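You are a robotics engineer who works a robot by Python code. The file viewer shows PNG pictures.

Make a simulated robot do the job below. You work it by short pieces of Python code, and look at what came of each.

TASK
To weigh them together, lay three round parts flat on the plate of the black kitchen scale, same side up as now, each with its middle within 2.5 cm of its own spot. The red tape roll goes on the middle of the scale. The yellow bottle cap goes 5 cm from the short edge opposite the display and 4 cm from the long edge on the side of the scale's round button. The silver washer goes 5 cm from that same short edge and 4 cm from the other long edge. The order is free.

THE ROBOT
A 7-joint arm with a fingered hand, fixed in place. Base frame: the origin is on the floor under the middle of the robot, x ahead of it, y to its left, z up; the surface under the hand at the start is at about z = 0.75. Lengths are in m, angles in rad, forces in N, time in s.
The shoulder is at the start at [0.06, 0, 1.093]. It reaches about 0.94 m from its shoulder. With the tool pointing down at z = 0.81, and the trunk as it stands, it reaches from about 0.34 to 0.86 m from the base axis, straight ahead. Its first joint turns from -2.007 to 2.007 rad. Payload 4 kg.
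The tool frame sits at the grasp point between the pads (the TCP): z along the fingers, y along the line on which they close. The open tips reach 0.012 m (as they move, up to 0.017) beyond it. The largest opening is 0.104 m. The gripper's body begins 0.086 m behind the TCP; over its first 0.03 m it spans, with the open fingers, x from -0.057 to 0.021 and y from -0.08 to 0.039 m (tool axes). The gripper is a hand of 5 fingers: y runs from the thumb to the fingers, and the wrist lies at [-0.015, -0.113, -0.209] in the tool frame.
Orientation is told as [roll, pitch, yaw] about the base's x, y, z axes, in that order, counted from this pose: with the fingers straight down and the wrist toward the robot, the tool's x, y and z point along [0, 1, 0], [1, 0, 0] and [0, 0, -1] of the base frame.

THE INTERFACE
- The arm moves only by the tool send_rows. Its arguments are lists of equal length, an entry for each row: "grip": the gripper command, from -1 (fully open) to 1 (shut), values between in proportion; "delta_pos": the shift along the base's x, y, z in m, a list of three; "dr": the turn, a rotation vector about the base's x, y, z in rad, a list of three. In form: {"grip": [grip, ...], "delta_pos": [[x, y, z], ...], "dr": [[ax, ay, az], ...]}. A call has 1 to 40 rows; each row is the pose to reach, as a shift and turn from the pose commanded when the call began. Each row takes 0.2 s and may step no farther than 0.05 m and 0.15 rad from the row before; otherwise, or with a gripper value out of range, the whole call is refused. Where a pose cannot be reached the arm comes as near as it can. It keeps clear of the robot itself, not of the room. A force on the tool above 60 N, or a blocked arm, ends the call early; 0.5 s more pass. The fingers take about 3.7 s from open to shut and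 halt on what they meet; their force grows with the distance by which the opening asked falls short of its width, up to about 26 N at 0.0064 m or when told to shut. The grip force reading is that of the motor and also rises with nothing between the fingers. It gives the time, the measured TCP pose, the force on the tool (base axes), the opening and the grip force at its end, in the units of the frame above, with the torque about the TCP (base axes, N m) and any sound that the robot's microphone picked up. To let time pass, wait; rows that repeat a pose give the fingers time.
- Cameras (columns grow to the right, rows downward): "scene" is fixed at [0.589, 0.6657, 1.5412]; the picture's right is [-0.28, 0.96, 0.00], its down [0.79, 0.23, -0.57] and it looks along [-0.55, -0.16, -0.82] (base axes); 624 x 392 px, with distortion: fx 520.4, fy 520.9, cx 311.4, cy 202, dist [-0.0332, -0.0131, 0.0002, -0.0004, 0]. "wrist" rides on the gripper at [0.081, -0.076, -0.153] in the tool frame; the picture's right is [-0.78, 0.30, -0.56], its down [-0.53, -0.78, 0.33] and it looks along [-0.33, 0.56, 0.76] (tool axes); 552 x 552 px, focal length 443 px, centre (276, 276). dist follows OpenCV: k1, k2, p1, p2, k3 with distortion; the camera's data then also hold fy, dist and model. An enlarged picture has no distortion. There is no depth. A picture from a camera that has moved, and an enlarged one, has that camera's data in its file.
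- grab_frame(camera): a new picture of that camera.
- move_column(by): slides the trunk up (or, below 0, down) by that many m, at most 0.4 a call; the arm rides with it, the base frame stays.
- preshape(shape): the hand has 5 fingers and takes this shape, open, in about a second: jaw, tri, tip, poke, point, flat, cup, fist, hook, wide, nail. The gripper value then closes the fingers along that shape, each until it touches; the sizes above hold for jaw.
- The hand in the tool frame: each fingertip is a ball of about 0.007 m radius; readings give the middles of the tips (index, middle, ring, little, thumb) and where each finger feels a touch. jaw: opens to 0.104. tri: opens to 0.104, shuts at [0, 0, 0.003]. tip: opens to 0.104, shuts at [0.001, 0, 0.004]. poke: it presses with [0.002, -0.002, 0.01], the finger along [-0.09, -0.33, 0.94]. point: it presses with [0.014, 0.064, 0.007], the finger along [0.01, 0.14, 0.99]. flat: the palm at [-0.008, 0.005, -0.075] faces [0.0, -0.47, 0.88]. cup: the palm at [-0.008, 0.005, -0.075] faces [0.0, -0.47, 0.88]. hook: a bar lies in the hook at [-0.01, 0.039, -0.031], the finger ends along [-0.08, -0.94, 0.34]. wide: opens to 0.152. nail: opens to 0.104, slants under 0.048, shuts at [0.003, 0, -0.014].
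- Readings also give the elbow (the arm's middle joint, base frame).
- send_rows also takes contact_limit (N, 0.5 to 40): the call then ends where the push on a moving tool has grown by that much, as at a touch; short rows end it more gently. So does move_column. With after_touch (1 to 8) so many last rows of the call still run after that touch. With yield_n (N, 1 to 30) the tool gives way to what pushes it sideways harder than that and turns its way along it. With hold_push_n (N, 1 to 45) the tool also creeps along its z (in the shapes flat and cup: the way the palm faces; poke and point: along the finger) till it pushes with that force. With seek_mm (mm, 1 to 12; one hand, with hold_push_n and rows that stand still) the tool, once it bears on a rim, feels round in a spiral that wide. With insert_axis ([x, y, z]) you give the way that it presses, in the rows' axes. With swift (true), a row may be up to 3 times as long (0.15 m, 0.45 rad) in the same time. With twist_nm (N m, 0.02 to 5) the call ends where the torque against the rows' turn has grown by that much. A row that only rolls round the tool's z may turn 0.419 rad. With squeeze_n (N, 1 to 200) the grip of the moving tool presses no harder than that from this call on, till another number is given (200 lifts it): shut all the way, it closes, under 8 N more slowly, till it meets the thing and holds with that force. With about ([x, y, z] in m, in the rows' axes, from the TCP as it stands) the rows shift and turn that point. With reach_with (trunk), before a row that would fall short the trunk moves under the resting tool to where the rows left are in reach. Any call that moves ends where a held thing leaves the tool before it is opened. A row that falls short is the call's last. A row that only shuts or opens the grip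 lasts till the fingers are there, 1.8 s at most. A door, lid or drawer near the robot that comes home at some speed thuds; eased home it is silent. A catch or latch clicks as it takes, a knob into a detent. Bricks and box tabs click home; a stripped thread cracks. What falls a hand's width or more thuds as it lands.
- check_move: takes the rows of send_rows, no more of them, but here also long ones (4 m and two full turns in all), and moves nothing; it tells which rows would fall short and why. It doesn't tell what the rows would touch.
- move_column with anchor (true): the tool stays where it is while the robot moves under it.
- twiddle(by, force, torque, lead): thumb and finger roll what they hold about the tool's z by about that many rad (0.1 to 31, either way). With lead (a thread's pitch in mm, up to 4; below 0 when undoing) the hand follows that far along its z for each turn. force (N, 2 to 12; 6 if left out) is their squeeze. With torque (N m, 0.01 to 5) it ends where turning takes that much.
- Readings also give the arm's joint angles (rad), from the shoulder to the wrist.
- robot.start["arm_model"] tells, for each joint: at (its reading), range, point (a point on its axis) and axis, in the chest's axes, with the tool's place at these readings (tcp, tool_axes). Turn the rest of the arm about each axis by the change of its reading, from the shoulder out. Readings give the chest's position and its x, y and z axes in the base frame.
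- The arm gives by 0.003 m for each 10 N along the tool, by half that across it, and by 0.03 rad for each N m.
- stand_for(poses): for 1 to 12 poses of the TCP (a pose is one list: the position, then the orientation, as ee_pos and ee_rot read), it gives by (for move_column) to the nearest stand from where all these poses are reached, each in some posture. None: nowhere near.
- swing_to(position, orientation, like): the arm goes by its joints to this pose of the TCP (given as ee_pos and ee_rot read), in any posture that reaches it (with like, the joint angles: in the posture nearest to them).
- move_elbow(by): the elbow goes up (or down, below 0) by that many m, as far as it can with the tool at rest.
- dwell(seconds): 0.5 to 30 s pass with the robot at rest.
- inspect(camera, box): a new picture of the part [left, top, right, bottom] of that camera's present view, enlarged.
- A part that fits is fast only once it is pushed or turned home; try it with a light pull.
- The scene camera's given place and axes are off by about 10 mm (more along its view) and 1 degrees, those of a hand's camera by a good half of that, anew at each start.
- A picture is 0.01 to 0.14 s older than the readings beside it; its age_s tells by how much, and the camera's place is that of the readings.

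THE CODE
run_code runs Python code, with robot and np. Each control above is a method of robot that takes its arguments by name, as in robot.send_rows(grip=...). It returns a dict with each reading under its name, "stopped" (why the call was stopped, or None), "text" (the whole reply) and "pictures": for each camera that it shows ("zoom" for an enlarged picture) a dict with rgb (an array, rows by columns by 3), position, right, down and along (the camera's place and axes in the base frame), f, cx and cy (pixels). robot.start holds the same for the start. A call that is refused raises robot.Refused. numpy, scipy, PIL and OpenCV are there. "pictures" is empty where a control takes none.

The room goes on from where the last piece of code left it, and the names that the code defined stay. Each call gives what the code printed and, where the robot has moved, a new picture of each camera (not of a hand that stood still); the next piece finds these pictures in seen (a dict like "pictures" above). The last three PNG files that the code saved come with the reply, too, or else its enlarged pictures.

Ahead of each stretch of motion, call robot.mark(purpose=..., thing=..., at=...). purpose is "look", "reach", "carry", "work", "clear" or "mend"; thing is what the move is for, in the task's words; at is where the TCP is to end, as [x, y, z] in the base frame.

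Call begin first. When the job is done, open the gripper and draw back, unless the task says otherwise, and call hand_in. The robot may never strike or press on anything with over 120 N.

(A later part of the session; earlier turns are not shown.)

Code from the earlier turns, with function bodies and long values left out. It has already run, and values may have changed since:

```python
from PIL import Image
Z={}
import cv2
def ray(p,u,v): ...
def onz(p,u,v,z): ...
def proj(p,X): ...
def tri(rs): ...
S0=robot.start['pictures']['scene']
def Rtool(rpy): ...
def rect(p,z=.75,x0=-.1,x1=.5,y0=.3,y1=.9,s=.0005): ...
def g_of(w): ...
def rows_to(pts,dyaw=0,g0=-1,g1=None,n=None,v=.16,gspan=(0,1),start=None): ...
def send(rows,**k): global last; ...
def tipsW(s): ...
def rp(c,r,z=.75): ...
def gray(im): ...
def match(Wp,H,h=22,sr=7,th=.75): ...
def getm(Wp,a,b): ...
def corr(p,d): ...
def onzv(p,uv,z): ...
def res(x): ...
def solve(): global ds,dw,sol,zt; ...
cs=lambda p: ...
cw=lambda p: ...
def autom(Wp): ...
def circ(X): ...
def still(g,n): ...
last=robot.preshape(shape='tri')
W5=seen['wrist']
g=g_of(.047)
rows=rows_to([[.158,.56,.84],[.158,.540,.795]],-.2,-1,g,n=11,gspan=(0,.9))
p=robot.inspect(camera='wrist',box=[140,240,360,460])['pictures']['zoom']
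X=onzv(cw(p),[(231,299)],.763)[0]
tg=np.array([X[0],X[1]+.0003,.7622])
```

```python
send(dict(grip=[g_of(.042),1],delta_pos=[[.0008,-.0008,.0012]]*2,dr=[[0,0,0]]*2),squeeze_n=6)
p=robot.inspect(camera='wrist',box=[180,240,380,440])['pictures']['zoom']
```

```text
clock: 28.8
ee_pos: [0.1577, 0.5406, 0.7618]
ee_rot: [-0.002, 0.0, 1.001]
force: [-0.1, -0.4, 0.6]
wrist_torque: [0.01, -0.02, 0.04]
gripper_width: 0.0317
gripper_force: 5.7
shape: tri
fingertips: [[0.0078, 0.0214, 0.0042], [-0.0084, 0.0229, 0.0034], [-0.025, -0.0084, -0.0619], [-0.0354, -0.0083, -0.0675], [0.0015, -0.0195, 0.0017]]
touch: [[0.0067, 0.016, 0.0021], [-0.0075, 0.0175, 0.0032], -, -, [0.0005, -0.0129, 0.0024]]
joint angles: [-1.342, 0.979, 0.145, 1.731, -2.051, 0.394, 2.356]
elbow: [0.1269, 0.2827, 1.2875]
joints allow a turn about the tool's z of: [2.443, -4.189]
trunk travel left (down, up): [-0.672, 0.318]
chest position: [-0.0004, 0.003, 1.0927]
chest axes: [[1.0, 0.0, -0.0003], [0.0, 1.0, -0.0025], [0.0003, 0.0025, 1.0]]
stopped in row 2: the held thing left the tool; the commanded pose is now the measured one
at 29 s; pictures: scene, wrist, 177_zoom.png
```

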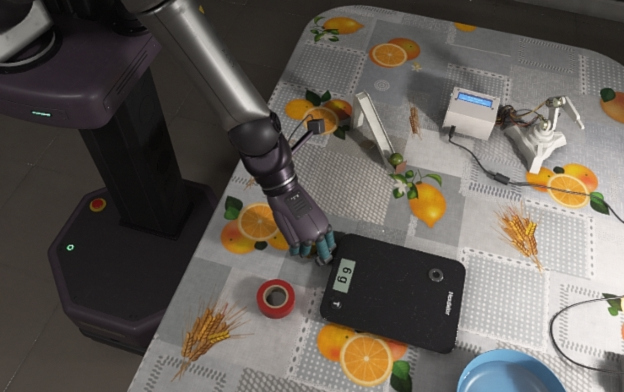

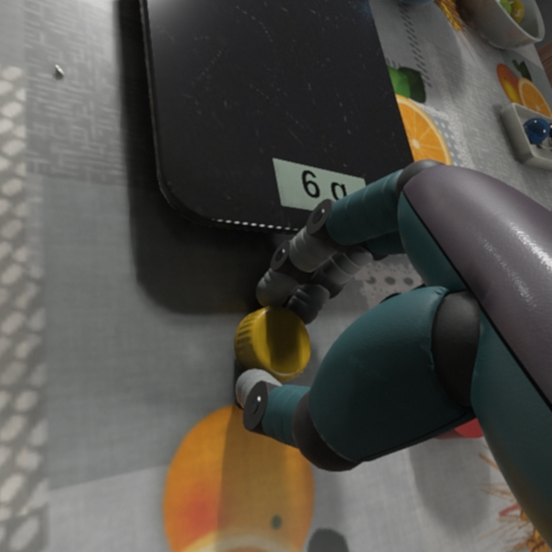

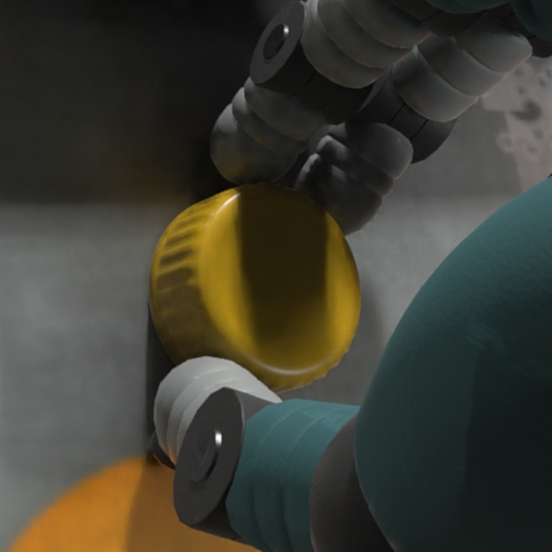

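```python
robot.mark(purpose='carry',thing='yellow bottle cap',at=[.2435,.759,.780])
send(dict(grip=[1]*4,delta_pos=[[0,0,z] for z in [.006,.018,.032,.042]],dr=[[0,0,0]]*4))
p=robot.inspect(camera='wrist',box=[180,240,380,440])['pictures']['zoom']
```

```text
clock: 31.2
ee_pos: [0.1594, 0.5418, 0.8047]
ee_rot: [0.0, 0.0, 1.001]
force: [0.3, -0.3, -0.6]
wrist_torque: [0.0, 0.0, -0.01]
gripper_width: 0.0253
gripper_force: 5.0
shape: tri
fingertips: [[0.0084, 0.0198, 0.0042], [-0.008, 0.0221, 0.0041], [-0.0247, -0.0052, -0.0637], [-0.036, -0.0064, -0.0684], [-0.0004, -0.0202, 0.0028]]
touch: [[0.006, 0.0149, 0.0031], [-0.0076, 0.0168, 0.0038], -, -, [-0.0008, -0.0139, 0.0038]]
joint angles: [-1.37, 0.867, 0.108, 1.765, -1.866, 0.34, 2.19]
elbow: [0.1129, 0.2597, 1.3209]
joints allow a turn about the tool's z of: [2.618, -4.189]
trunk travel left (down, up): [-0.672, 0.318]
chest position: [-0.0004, 0.003, 1.0927]
chest axes: [[1.0, 0.0, -0.0003], [0.0, 1.0, -0.0025], [0.0003, 0.0025, 1.0]]
at 31 s; pictures: scene, wrist, 180_zoom.png
```

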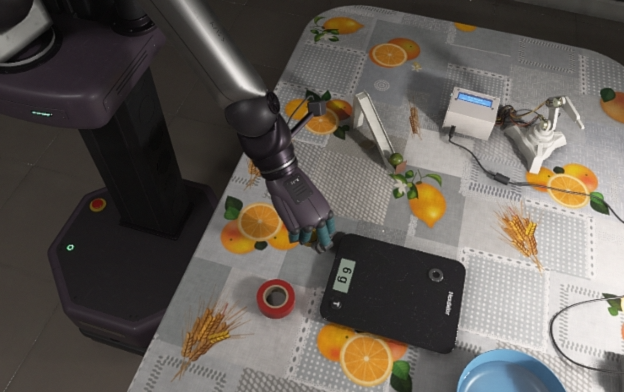

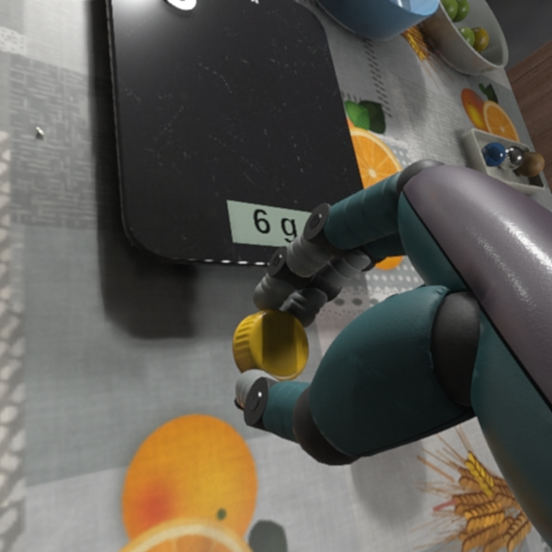

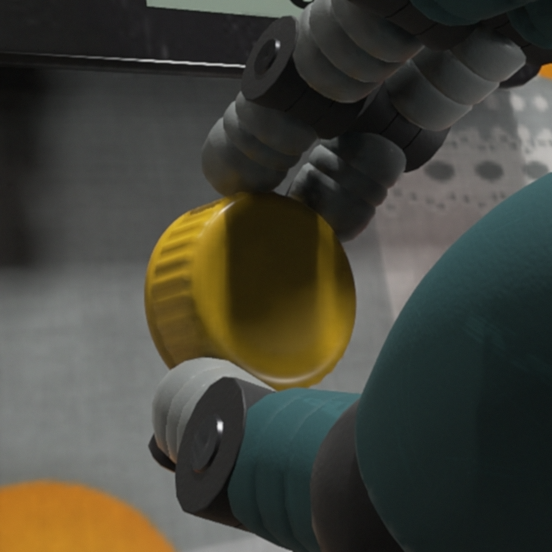

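```python
pb=robot.inspect(camera='scene',box=[430,300,580,392])['pictures']['zoom']
Image.fromarray(pb['rgb']).save('a.png')
for z in [.79,.80,.81,.82,.83]:
    a=np.array([onz(cs(S0),u,v,z) for u,v in [(457,390),(465,367),(483,353),(505,348),(530,354),(552,372),(565,391)]])
    b=onzv(cw(W5),[(379,140),(383,110),(398,95),(425,99),(455,122),(480,150),(383,170)],z)
    print(z,circ(a),circ(b))
```

```text
0.79 (array([0.3393, 0.8985]), np.float64(0.08122165929367317)) (array([0.3666, 0.9074]), np.float64(0.08854106362128636))
0.8 (array([0.3428, 0.8954]), np.float64(0.08015131781913815)) (array([0.3497, 0.8953]), np.float64(0.08367887234684748))
0.81 (array([0.3463, 0.8922]), np.float64(0.07908097634459052)) (array([0.3328, 0.8831]), np.float64(0.07881668107240061))
0.82 (array([0.3499, 0.8891]), np.float64(0.07801063487003121)) (array([0.3159, 0.871 ]), np.float64(0.07395448979795764))
0.83 (array([0.3534, 0.886 ]), np.float64(0.07694029339548857)) (array([0.299 , 0.8589]), np.float64(0.06909229852350736))
at 31 s; pictures: a.png
```

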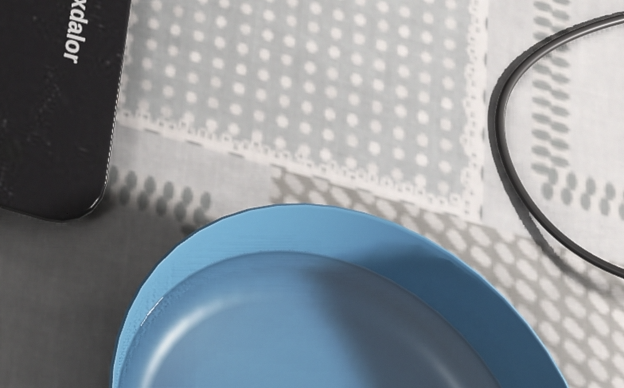

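```python
rows=rows_to([[.168,.565,.83],[.244,.760,.835],[.244,.760,.790]],.2,1,v=.18)
t=robot.check_move(**rows)['text'];print(len(rows['grip']),t)
assert t.startswith('every row')
send(rows)
if last['stopped'] is None and last['gripper_width']>.02:
    d=last['ee_pos'][2]-.7795
    send(dict(grip=[1]*7,delta_pos=[[0,0,-z] for z in [(d-.003)/2,d-.003,d-.0015,d,d+.001,d+.002,d+.003]],dr=[[0,0,0]]*7),contact_limit=2)
p=robot.inspect(camera='wrist',box=[180,240,380,440])['pictures']['zoom']
p=robot.inspect(camera='scene',box=[305,210,480,370])['pictures']['zoom']
```

```text
11 every row is in reach
fingertips at the last pose, as now bent (base frame): [[0.242, 0.781, 0.785], [0.259, 0.777, 0.785], [0.265, 0.746, 0.853], [0.275, 0.741, 0.858], [0.236, 0.741, 0.786]]
clock: 34.8
ee_pos: [0.2422, 0.7604, 0.7884]
ee_rot: [0.001, -0.001, 1.205]
force: [0.2, -0.4, -1.2]
wrist_torque: [-0.02, 0.03, 0.02]
gripper_width: 0.026
gripper_force: 4.8
shape: tri
fingertips: [[0.0084, 0.0198, 0.0042], [-0.0095, 0.0222, 0.0032], [-0.0247, -0.0052, -0.0637], [-0.0371, -0.0064, -0.0693], [-0.0006, -0.0189, 0.0024]]
touch: [[0.0051, 0.015, 0.0025], [-0.0076, 0.0174, 0.0029], -, -, [-0.0007, -0.0126, 0.0029]]
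joint angles: [-1.169, 1.475, 0.62, 0.576, -0.998, 0.6, 0.527]
elbow: [0.1951, 0.3207, 1.1273]
joints allow a turn about the tool's z of: [0.524, -0.524]
trunk travel left (down, up): [-0.672, 0.318]
chest position: [0.0011, 0.0031, 1.0926]
chest axes: [[1.0, 0.0, -0.0007], [0.0, 1.0, -0.0031], [0.0007, 0.0031, 1.0]]
clock: 36.8
ee_pos: [0.242, 0.7615, 0.7799]
ee_rot: [0.001, -0.001, 1.205]
force: [0.6, 0.2, 1.4]
wrist_torque: [0.02, 0.0, 0.01]
gripper_width: 0.0261
gripper_force: 4.5
shape: tri
fingertips: [[0.0084, 0.0198, 0.0042], [-0.0095, 0.0222, 0.0032], [-0.0247, -0.0052, -0.0637], [-0.0371, -0.0064, -0.0693], [-0.0006, -0.0189, 0.0024]]
touch: [[0.0055, 0.0152, 0.0025], [-0.0082, 0.0171, 0.0033], -, -, [-0.0009, -0.0145, 0.0031]]
joint angles: [-1.171, 1.489, 0.613, 0.569, -0.997, 0.592, 0.527]
elbow: [0.1942, 0.3208, 1.1221]
joints allow a turn about the tool's z of: [0.524, -0.524]
trunk travel left (down, up): [-0.673, 0.317]
chest position: [0.0011, 0.003, 1.0926]
chest axes: [[1.0, 0.0, -0.0007], [0.0, 1.0, -0.003], [0.0007, 0.003, 1.0]]
stopped in row 7: the force on the tool changed by as much as was asked; the commanded pose now lies on the row's line, as far along as the tool got
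at 37 s; pictures: scene, wrist, 186_zoom.png, 187_zoom.png
```

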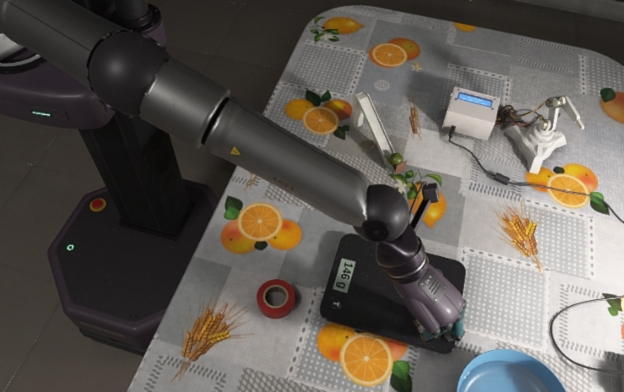

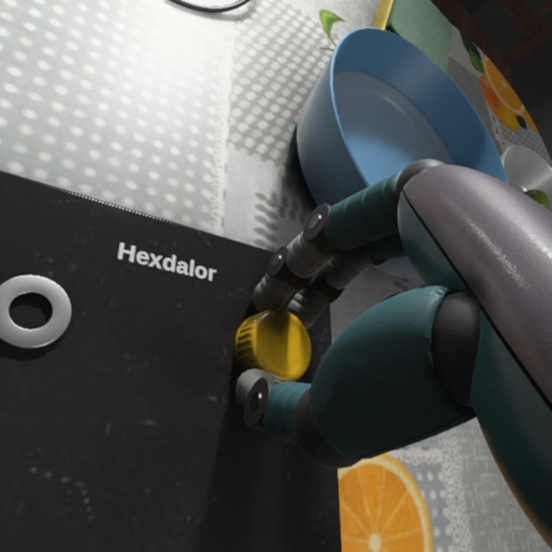

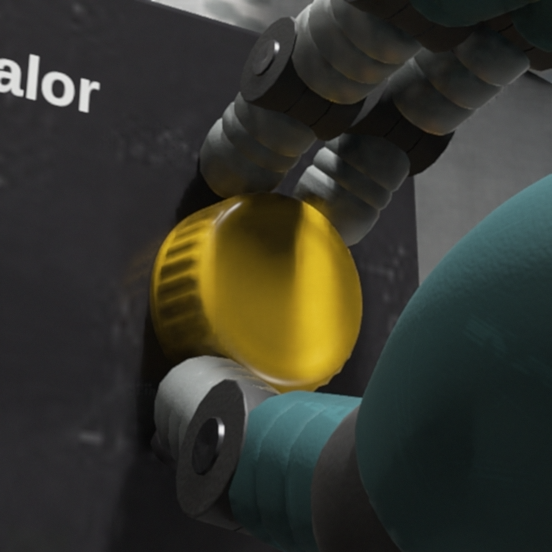

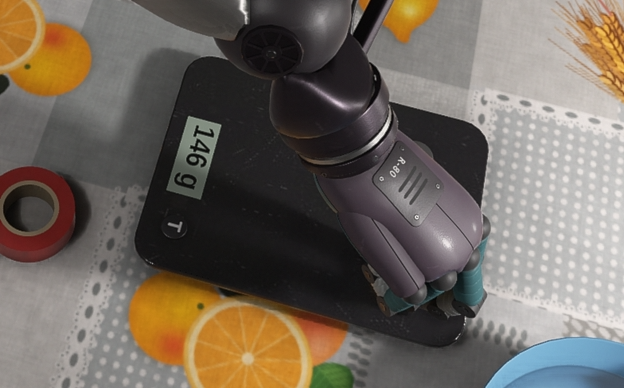

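```python
robot.mark(purpose='clear',thing='yellow bottle cap',at=[.242,.7615,.805])
g=g_of(.040)
send(dict(grip=[g]*4,delta_pos=[[0,0,z] for z in [0,.003,.013,.026]],dr=[[0,0,0]]*4))
robot.mark(purpose='reach',thing='red tape roll',at=[.269,.5175,.7645])
gt=g_of(.082)
rows=rows_to([[.244,.745,.835],[.269,.5175,.85],[.269,.5175,.805]],0,g,gt,v=.18,gspan=(.1,.9))
t=robot.check_move(**rows)['text'];assert t.startswith('every row'),t
send(rows)
p=robot.inspect(camera='wrist',box=[100,230,360,490])['pictures']['zoom']
```

```text
clock: 38.7
ee_pos: [0.2435, 0.7591, 0.8073]
ee_rot: [0.001, -0.001, 1.205]
force: [-0.1, 0.3, -0.4]
wrist_torque: [-0.02, 0.02, 0.07]
gripper_width: 0.0401
gripper_force: 0.1
shape: tri
fingertips: [[0.0088, 0.0272, 0.0041], [-0.009, 0.0273, 0.004], [-0.0249, -0.007, -0.0548], [-0.0368, -0.0079, -0.0608], [0.0, -0.0269, 0.0031]]
joint angles: [-1.157, 1.428, 0.613, 0.616, -0.984, 0.613, 0.529]
elbow: [0.1996, 0.3137, 1.1419]
joints allow a turn about the tool's z of: [0.698, -0.698]
trunk travel left (down, up): [-0.673, 0.317]
chest position: [0.0011, 0.003, 1.0926]
chest axes: [[1.0, 0.0, -0.0007], [0.0, 1.0, -0.003], [0.0007, 0.003, 1.0]]
clock: 41.5
ee_pos: [0.2685, 0.518, 0.8033]
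ee_rot: [0.002, -0.001, 1.205]
force: [0.5, -0.7, 0.3]
wrist_torque: [-0.01, 0.01, -0.01]
gripper_width: 0.0837
gripper_force: 0.1
shape: tri
fingertips: [[0.0088, 0.0487, 0.0048], [-0.0085, 0.0473, 0.0039], [-0.0249, -0.007, -0.0548], [-0.0368, -0.0079, -0.0608], [-0.0002, -0.0495, 0.0022]]
joint angles: [-1.443, 0.918, -0.38, 1.745, -0.997, -0.284, 1.164]
elbow: [0.0963, 0.2785, 1.3083]
joints allow a turn about the tool's z of: [3.142, -4.363]
trunk travel left (down, up): [-0.673, 0.317]
chest position: [0.0009, 0.0032, 1.0909]
chest axes: [[1.0, 0.0, -0.0005], [0.0, 1.0, -0.0024], [0.0005, 0.0024, 1.0]]
at 41 s; pictures: scene, wrist, 192_zoom.png
```

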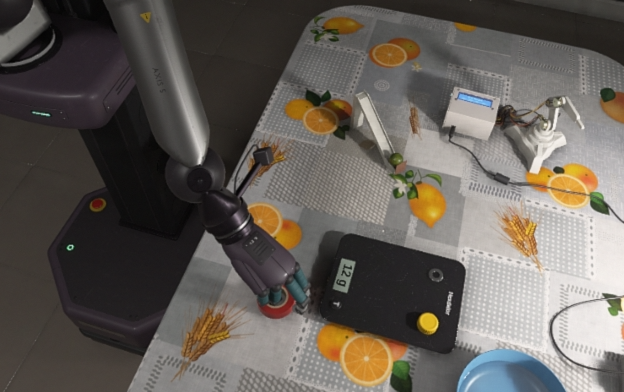

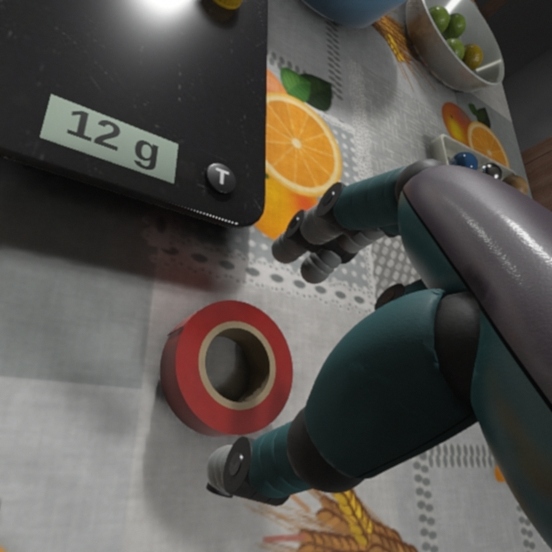

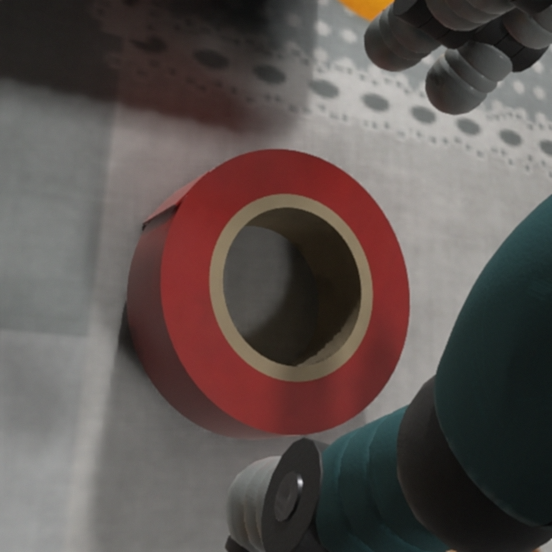

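```python
print(tri([ray(cs(Z['tape']),317.5,186.5),ray(cw(p),293,286)]))
c,r=circ(onzv(cw(p),[(161,280),(278,149),(410,300),(295,434),(200,180),(370,196)],.769));print(c,r)
assert np.linalg.norm(c-[.269,.5175])<.005
tg=np.r_[c,.7650]
send(rows_to([tg+[0,0,.02],tg],0,gt,n=5))
```

```text
(array([0.2692, 0.5167, 0.7682]), [np.float64(0.00030399037250534376), np.float64(0.0003039903725053055)])
[0.2694 0.5166] 0.031046547073667122
clock: 42.8
ee_pos: [0.268, 0.5163, 0.766]
ee_rot: [0.001, -0.001, 1.205]
force: [-0.4, -0.1, 1.0]
wrist_torque: [-0.03, 0.01, -0.03]
gripper_width: 0.0837
gripper_force: 0.0
shape: tri
fingertips: [[0.0088, 0.0487, 0.0048], [-0.0094, 0.0479, 0.0041], [-0.0249, -0.007, -0.0548], [-0.0368, -0.0079, -0.0608], [-0.0002, -0.0495, 0.0022]]
joint angles: [-1.484, 1.028, -0.436, 1.724, -0.853, -0.358, 1.084]
elbow: [0.0891, 0.2987, 1.2719]
joints allow a turn about the tool's z of: [3.142, -4.363]
trunk travel left (down, up): [-0.673, 0.317]
chest position: [0.0008, 0.0033, 1.0909]
chest axes: [[1.0, 0.0, -0.0005], [0.0, 1.0, -0.0026], [0.0005, 0.0026, 1.0]]
at 43 s; pictures: scene, wrist
```

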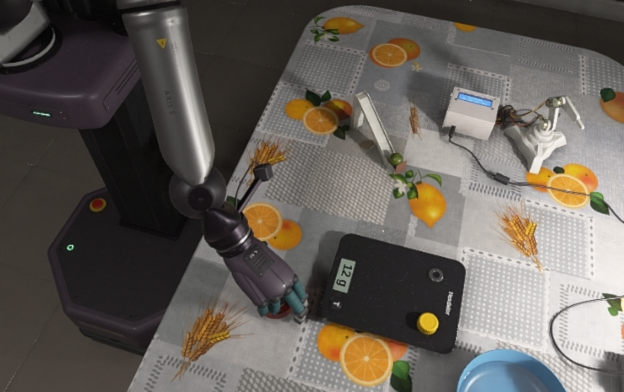

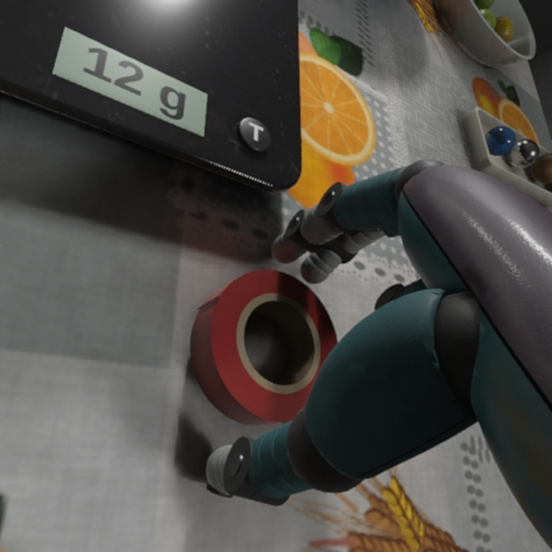

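```python
send(still(1,1),squeeze_n=8)
if last['stopped'] is None and .05<last['gripper_width']<.066 and last['gripper_force']>4:
    robot.mark(purpose='carry',thing='red tape roll',at=[.200,.7015,.784])
    send(dict(grip=[1]*4,delta_pos=[[0,0,z] for z in [.006,.018,.033,.045]],dr=[[0,0,0]]*4))
```

```text
clock: 46.0
ee_pos: [0.2682, 0.5167, 0.7655]
ee_rot: [0.001, -0.001, 1.205]
force: [0.0, -0.5, 0.8]
mean force: [-0.01, 0.08, 0.05]
wrist_torque: [-0.01, -0.05, -0.02]
gripper_width: 0.0529
gripper_force: 8.3
shape: tri
fingertips: [[0.0091, 0.0314, 0.0039], [-0.0085, 0.0312, 0.0039], [-0.0249, -0.0051, -0.0663], [-0.0368, -0.006, -0.0702], [-0.0009, -0.0391, 0.0031]]
touch: [[0.0078, 0.026, 0.0039], [-0.0072, 0.0265, 0.0042], -, -, [0.0007, -0.0343, 0.0034]]
joint angles: [-1.484, 1.03, -0.436, 1.721, -0.852, -0.358, 1.084]
elbow: [0.0865, 0.3013, 1.2685]
joints allow a turn about the tool's z of: [3.142, -4.538]
trunk travel left (down, up): [-0.673, 0.317]
chest position: [0.0008, 0.0032, 1.0909]
chest axes: [[1.0, 0.0, -0.0004], [0.0, 1.0, -0.0025], [0.0004, 0.0025, 1.0]]
clock: 47.2
ee_pos: [0.2707, 0.5158, 0.8116]
ee_rot: [0.001, -0.001, 1.205]
force: [0.6, 0.0, -0.3]
wrist_torque: [0.01, -0.03, 0.0]
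gripper_width: 0.0528
gripper_force: 7.3
shape: tri
fingertips: [[0.0091, 0.0314, 0.0039], [-0.0085, 0.0312, 0.0039], [-0.0246, -0.0042, -0.0661], [-0.0364, -0.0051, -0.07], [-0.0009, -0.0391, 0.0031]]
touch: [[0.0084, 0.0259, 0.0037], [-0.0073, 0.026, 0.0043], -, -, [0.0007, -0.0343, 0.0032]]
joint angles: [-1.419, 0.895, -0.36, 1.751, -1.033, -0.269, 1.176]
elbow: [0.1026, 0.2701, 1.3121]
joints allow a turn about the tool's z of: [3.142, -4.363]
trunk travel left (down, up): [-0.673, 0.317]
chest position: [0.0006, 0.0033, 1.0937]
chest axes: [[1.0, 0.0, -0.0006], [0.0, 1.0, -0.0023], [0.0006, 0.0023, 1.0]]
at 47 s; pictures: scene, wrist
```

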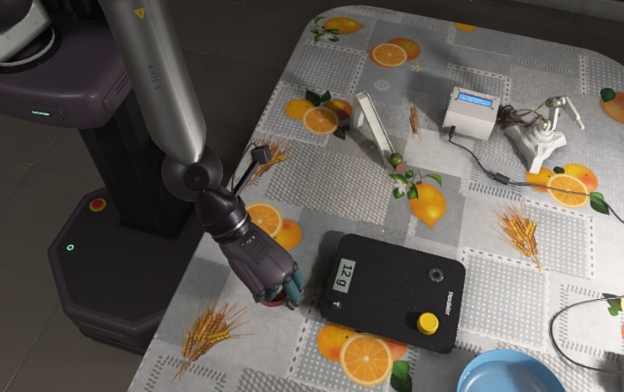

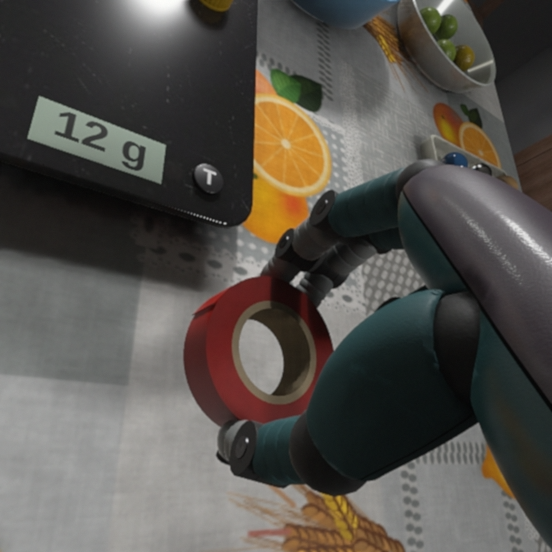

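```python
rows=rows_to([[.26,.545,.83],[.200,.705,.835],[.200,.705,.793]],.39,1,v=.18)
t=robot.check_move(**rows)['text'];print(len(rows['grip']),t)
assert t.startswith('every row')
send(rows)
if last['stopped'] is None and last['gripper_width']>.045:
    d=last['ee_pos'][2]-.7830
    send(dict(grip=[1]*7,delta_pos=[[0,0,-z] for z in [(d-.003)/2,d-.003,d-.0015,d,d+.0012,d+.0024,d+.0036]],dr=[[0,0,0]]*7),contact_limit=2)
p=robot.inspect(camera='scene',box=[305,210,480,370])['pictures']['zoom']
```

```text
9 every row is in reach
fingertips at the last pose, as now bent (base frame): [[0.189, 0.736, 0.788], [0.207, 0.737, 0.788], [0.224, 0.702, 0.858], [0.236, 0.701, 0.862], [0.2, 0.667, 0.789]]
clock: 49.3
ee_pos: [0.2, 0.7068, 0.7926]
ee_rot: [0.001, 0.002, 1.589]
force: [-0.2, -0.7, -0.1]
wrist_torque: [-0.02, 0.0, 0.02]
gripper_width: 0.0527
gripper_force: 8.3
shape: tri
fingertips: [[0.0093, 0.0304, 0.0039], [-0.0088, 0.0299, 0.0041], [-0.0246, -0.0042, -0.0661], [-0.0364, -0.0051, -0.07], [-0.0009, -0.0391, 0.0031]]
touch: [[0.0079, 0.0254, 0.0038], [-0.0065, 0.0253, 0.0037], -, -, [0.0012, -0.0341, 0.0032]]
joint angles: [-1.506, 1.265, -0.426, 0.979, -1.981, -0.494, 2.119]
elbow: [0.0795, 0.3306, 1.1986]
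joints allow a turn about the tool's z of: [0.524, -0.873]
trunk travel left (down, up): [-0.673, 0.317]
chest position: [0.0008, 0.0039, 1.093]
chest axes: [[1.0, 0.0, -0.0005], [0.0, 1.0, -0.0031], [0.0005, 0.0031, 1.0]]
clock: 50.9
ee_pos: [0.1996, 0.7072, 0.7834]
ee_rot: [0.001, 0.0, 1.589]
force: [0.5, 0.1, 1.0]
wrist_torque: [0.01, -0.03, -0.02]
gripper_width: 0.0527
gripper_force: 8.0
shape: tri
fingertips: [[0.0093, 0.0304, 0.0039], [-0.0088, 0.0299, 0.0041], [-0.0246, -0.0042, -0.0661], [-0.0364, -0.0051, -0.07], [-0.0001, -0.0395, 0.0033]]
touch: [[0.0075, 0.0252, 0.0031], [-0.0069, 0.0252, 0.0037], -, -, [0.0007, -0.0336, 0.0034]]
joint angles: [-1.506, 1.283, -0.419, 0.972, -1.97, -0.482, 2.11]
elbow: [0.082, 0.3352, 1.1899]
joints allow a turn about the tool's z of: [0.524, -0.873]
trunk travel left (down, up): [-0.673, 0.317]
chest position: [0.0007, 0.0038, 1.0929]
chest axes: [[1.0, 0.0, -0.0004], [0.0, 1.0, -0.003], [0.0004, 0.003, 1.0]]
stopped in row 6: the force on the tool changed by as much as was asked; the commanded pose now lies on the row's line, as far along as the tool got
at 51 s; pictures: scene, wrist, 202_zoom.png
```

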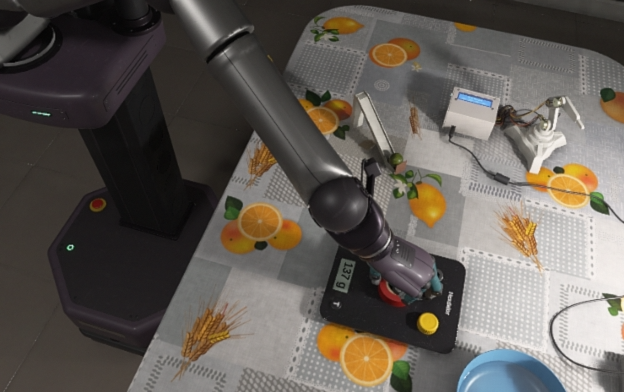

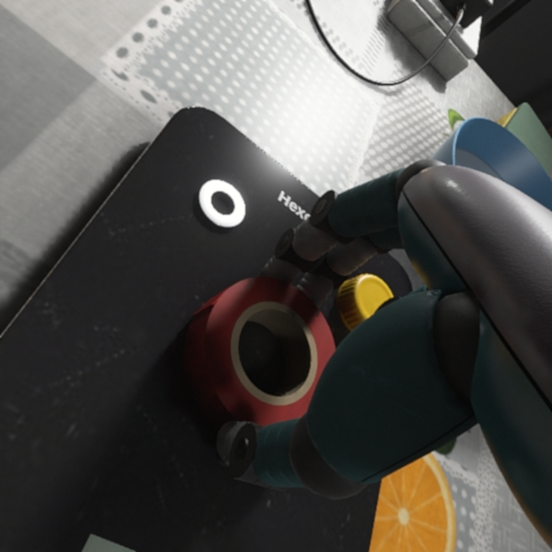

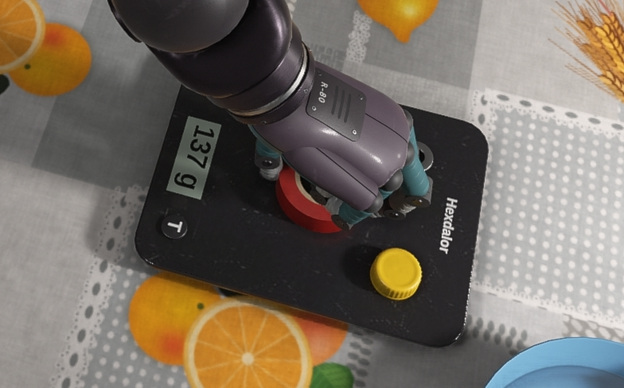

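```python
robot.mark(purpose='clear',thing='red tape roll',at=[.21,.57,.91])
g=g_of(.076)
up=np.array(last['ee_pos'])
rows=rows_to([up+[0,-.002,.07],up+[0,-.002,.12],[.21,.57,.91]],-.2,g,-1,v=.18,gspan=(.4,1))
rows={k:still(g,1)[k]+rows[k] for k in rows}
print(np.array(rows['delta_pos']))
t=robot.check_move(**rows)['text'];assert t.startswith('every row'),t
send(rows)
p=robot.inspect(camera='scene',box=[305,210,480,370])['pictures']['zoom'];Image.fromarray(p['rgb']).save('a.png')
ims=[]
for z,s in [(.7875,(.200,.7015)),(.7815,(.2445,.761)),(.7705,(.1555,.761))]:
    im,m=rect(cs(p),z=z,x0=.09,x1=.31,y0=.57,y1=.83,s=.0005)
    c=(int((s[1]-.57)/.0005),int((s[0]-.09)/.0005));cv2.circle(im,c,50,(0,255,0),1);cv2.circle(im,c,2,(0,255,0),-1);ims.append(im)
Image.fromarray(np.hstack(ims)).save('b.png')
```

```text
[[ 0.      0.      0.    ]
 [ 0.     -0.0002  0.0061]
 [ 0.     -0.0008  0.0228]
 [ 0.0002 -0.0031  0.0473]
 [ 0.0008 -0.0116  0.0758]
 [ 0.0023 -0.0324  0.1003]
 [ 0.0046 -0.0613  0.1147]
 [ 0.0068 -0.0902  0.1217]
 [ 0.0087 -0.1145  0.125 ]
 [ 0.0099 -0.1311  0.1263]
 [ 0.0104 -0.1372  0.1266]]
clock: 54.4
ee_pos: [0.2073, 0.5708, 0.9083]
ee_rot: [0.001, -0.004, 1.395]
force: [0.4, 0.2, -0.1]
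wrist_torque: [0.04, -0.03, 0.01]
gripper_width: 0.0966
gripper_force: 0.1
shape: tri
fingertips: [[0.0095, 0.0578, 0.0031], [-0.0089, 0.0588, 0.0038], [-0.0253, -0.0069, -0.0547], [-0.036, -0.0077, -0.062], [-0.0002, -0.0589, 0.0014]]
joint angles: [-1.595, 0.745, -0.457, 1.646, -1.906, -0.347, 2.002]
elbow: [0.0544, 0.2375, 1.352]
joints allow a turn about the tool's z of: [0.175, -2.443]
trunk travel left (down, up): [-0.673, 0.317]
chest position: [0.0004, 0.0025, 1.0936]
chest axes: [[1.0, 0.0, -0.0003], [0.0, 1.0, -0.0025], [0.0003, 0.0025, 1.0]]
at 54 s; pictures: scene, wrist, a.png, b.png
```

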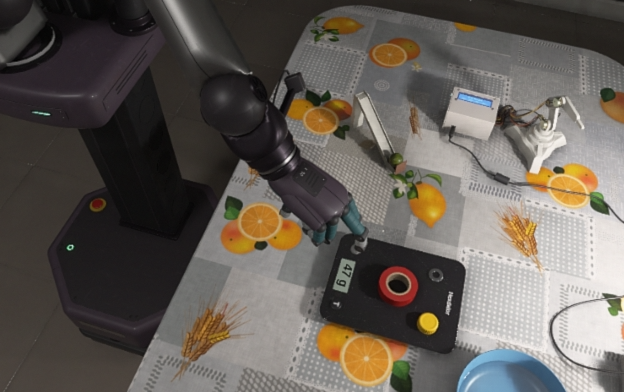

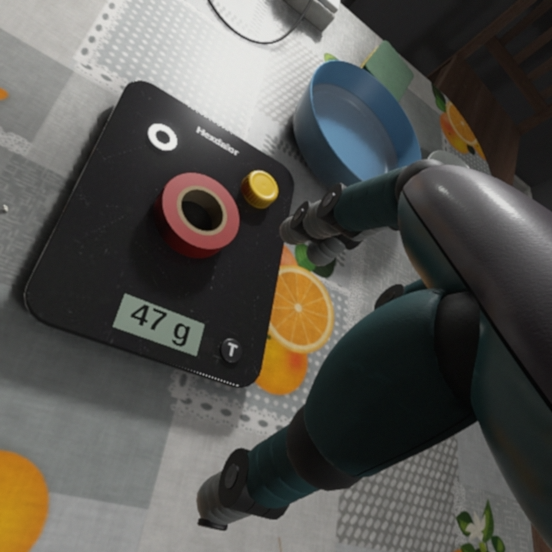

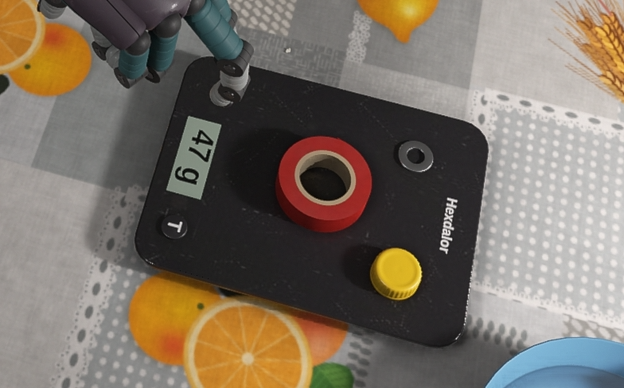

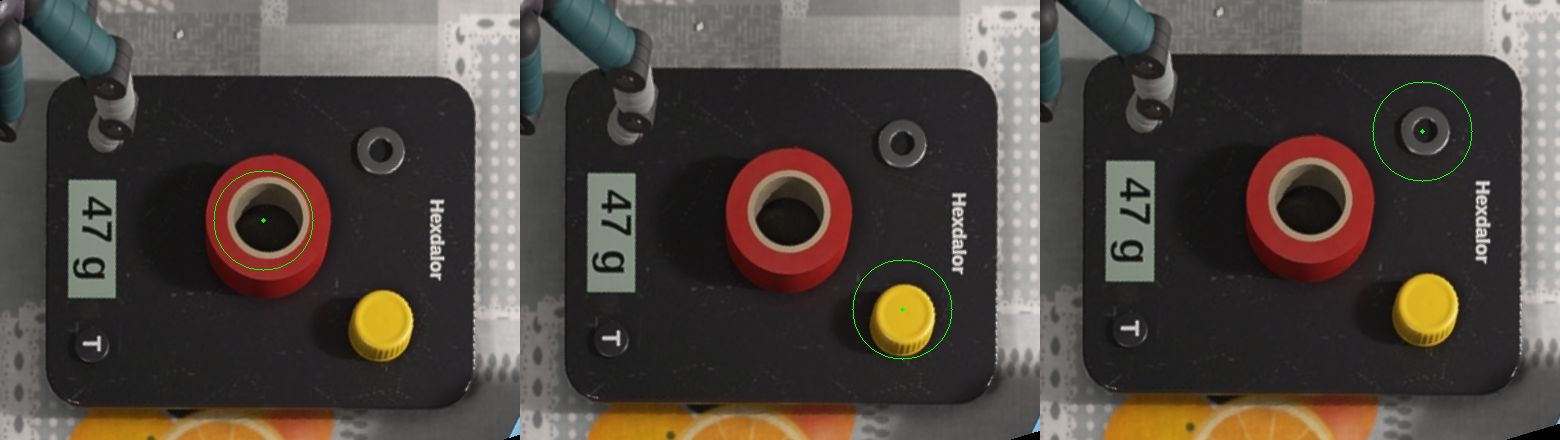

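Request:
hand_in()

```text
Handed in.
```

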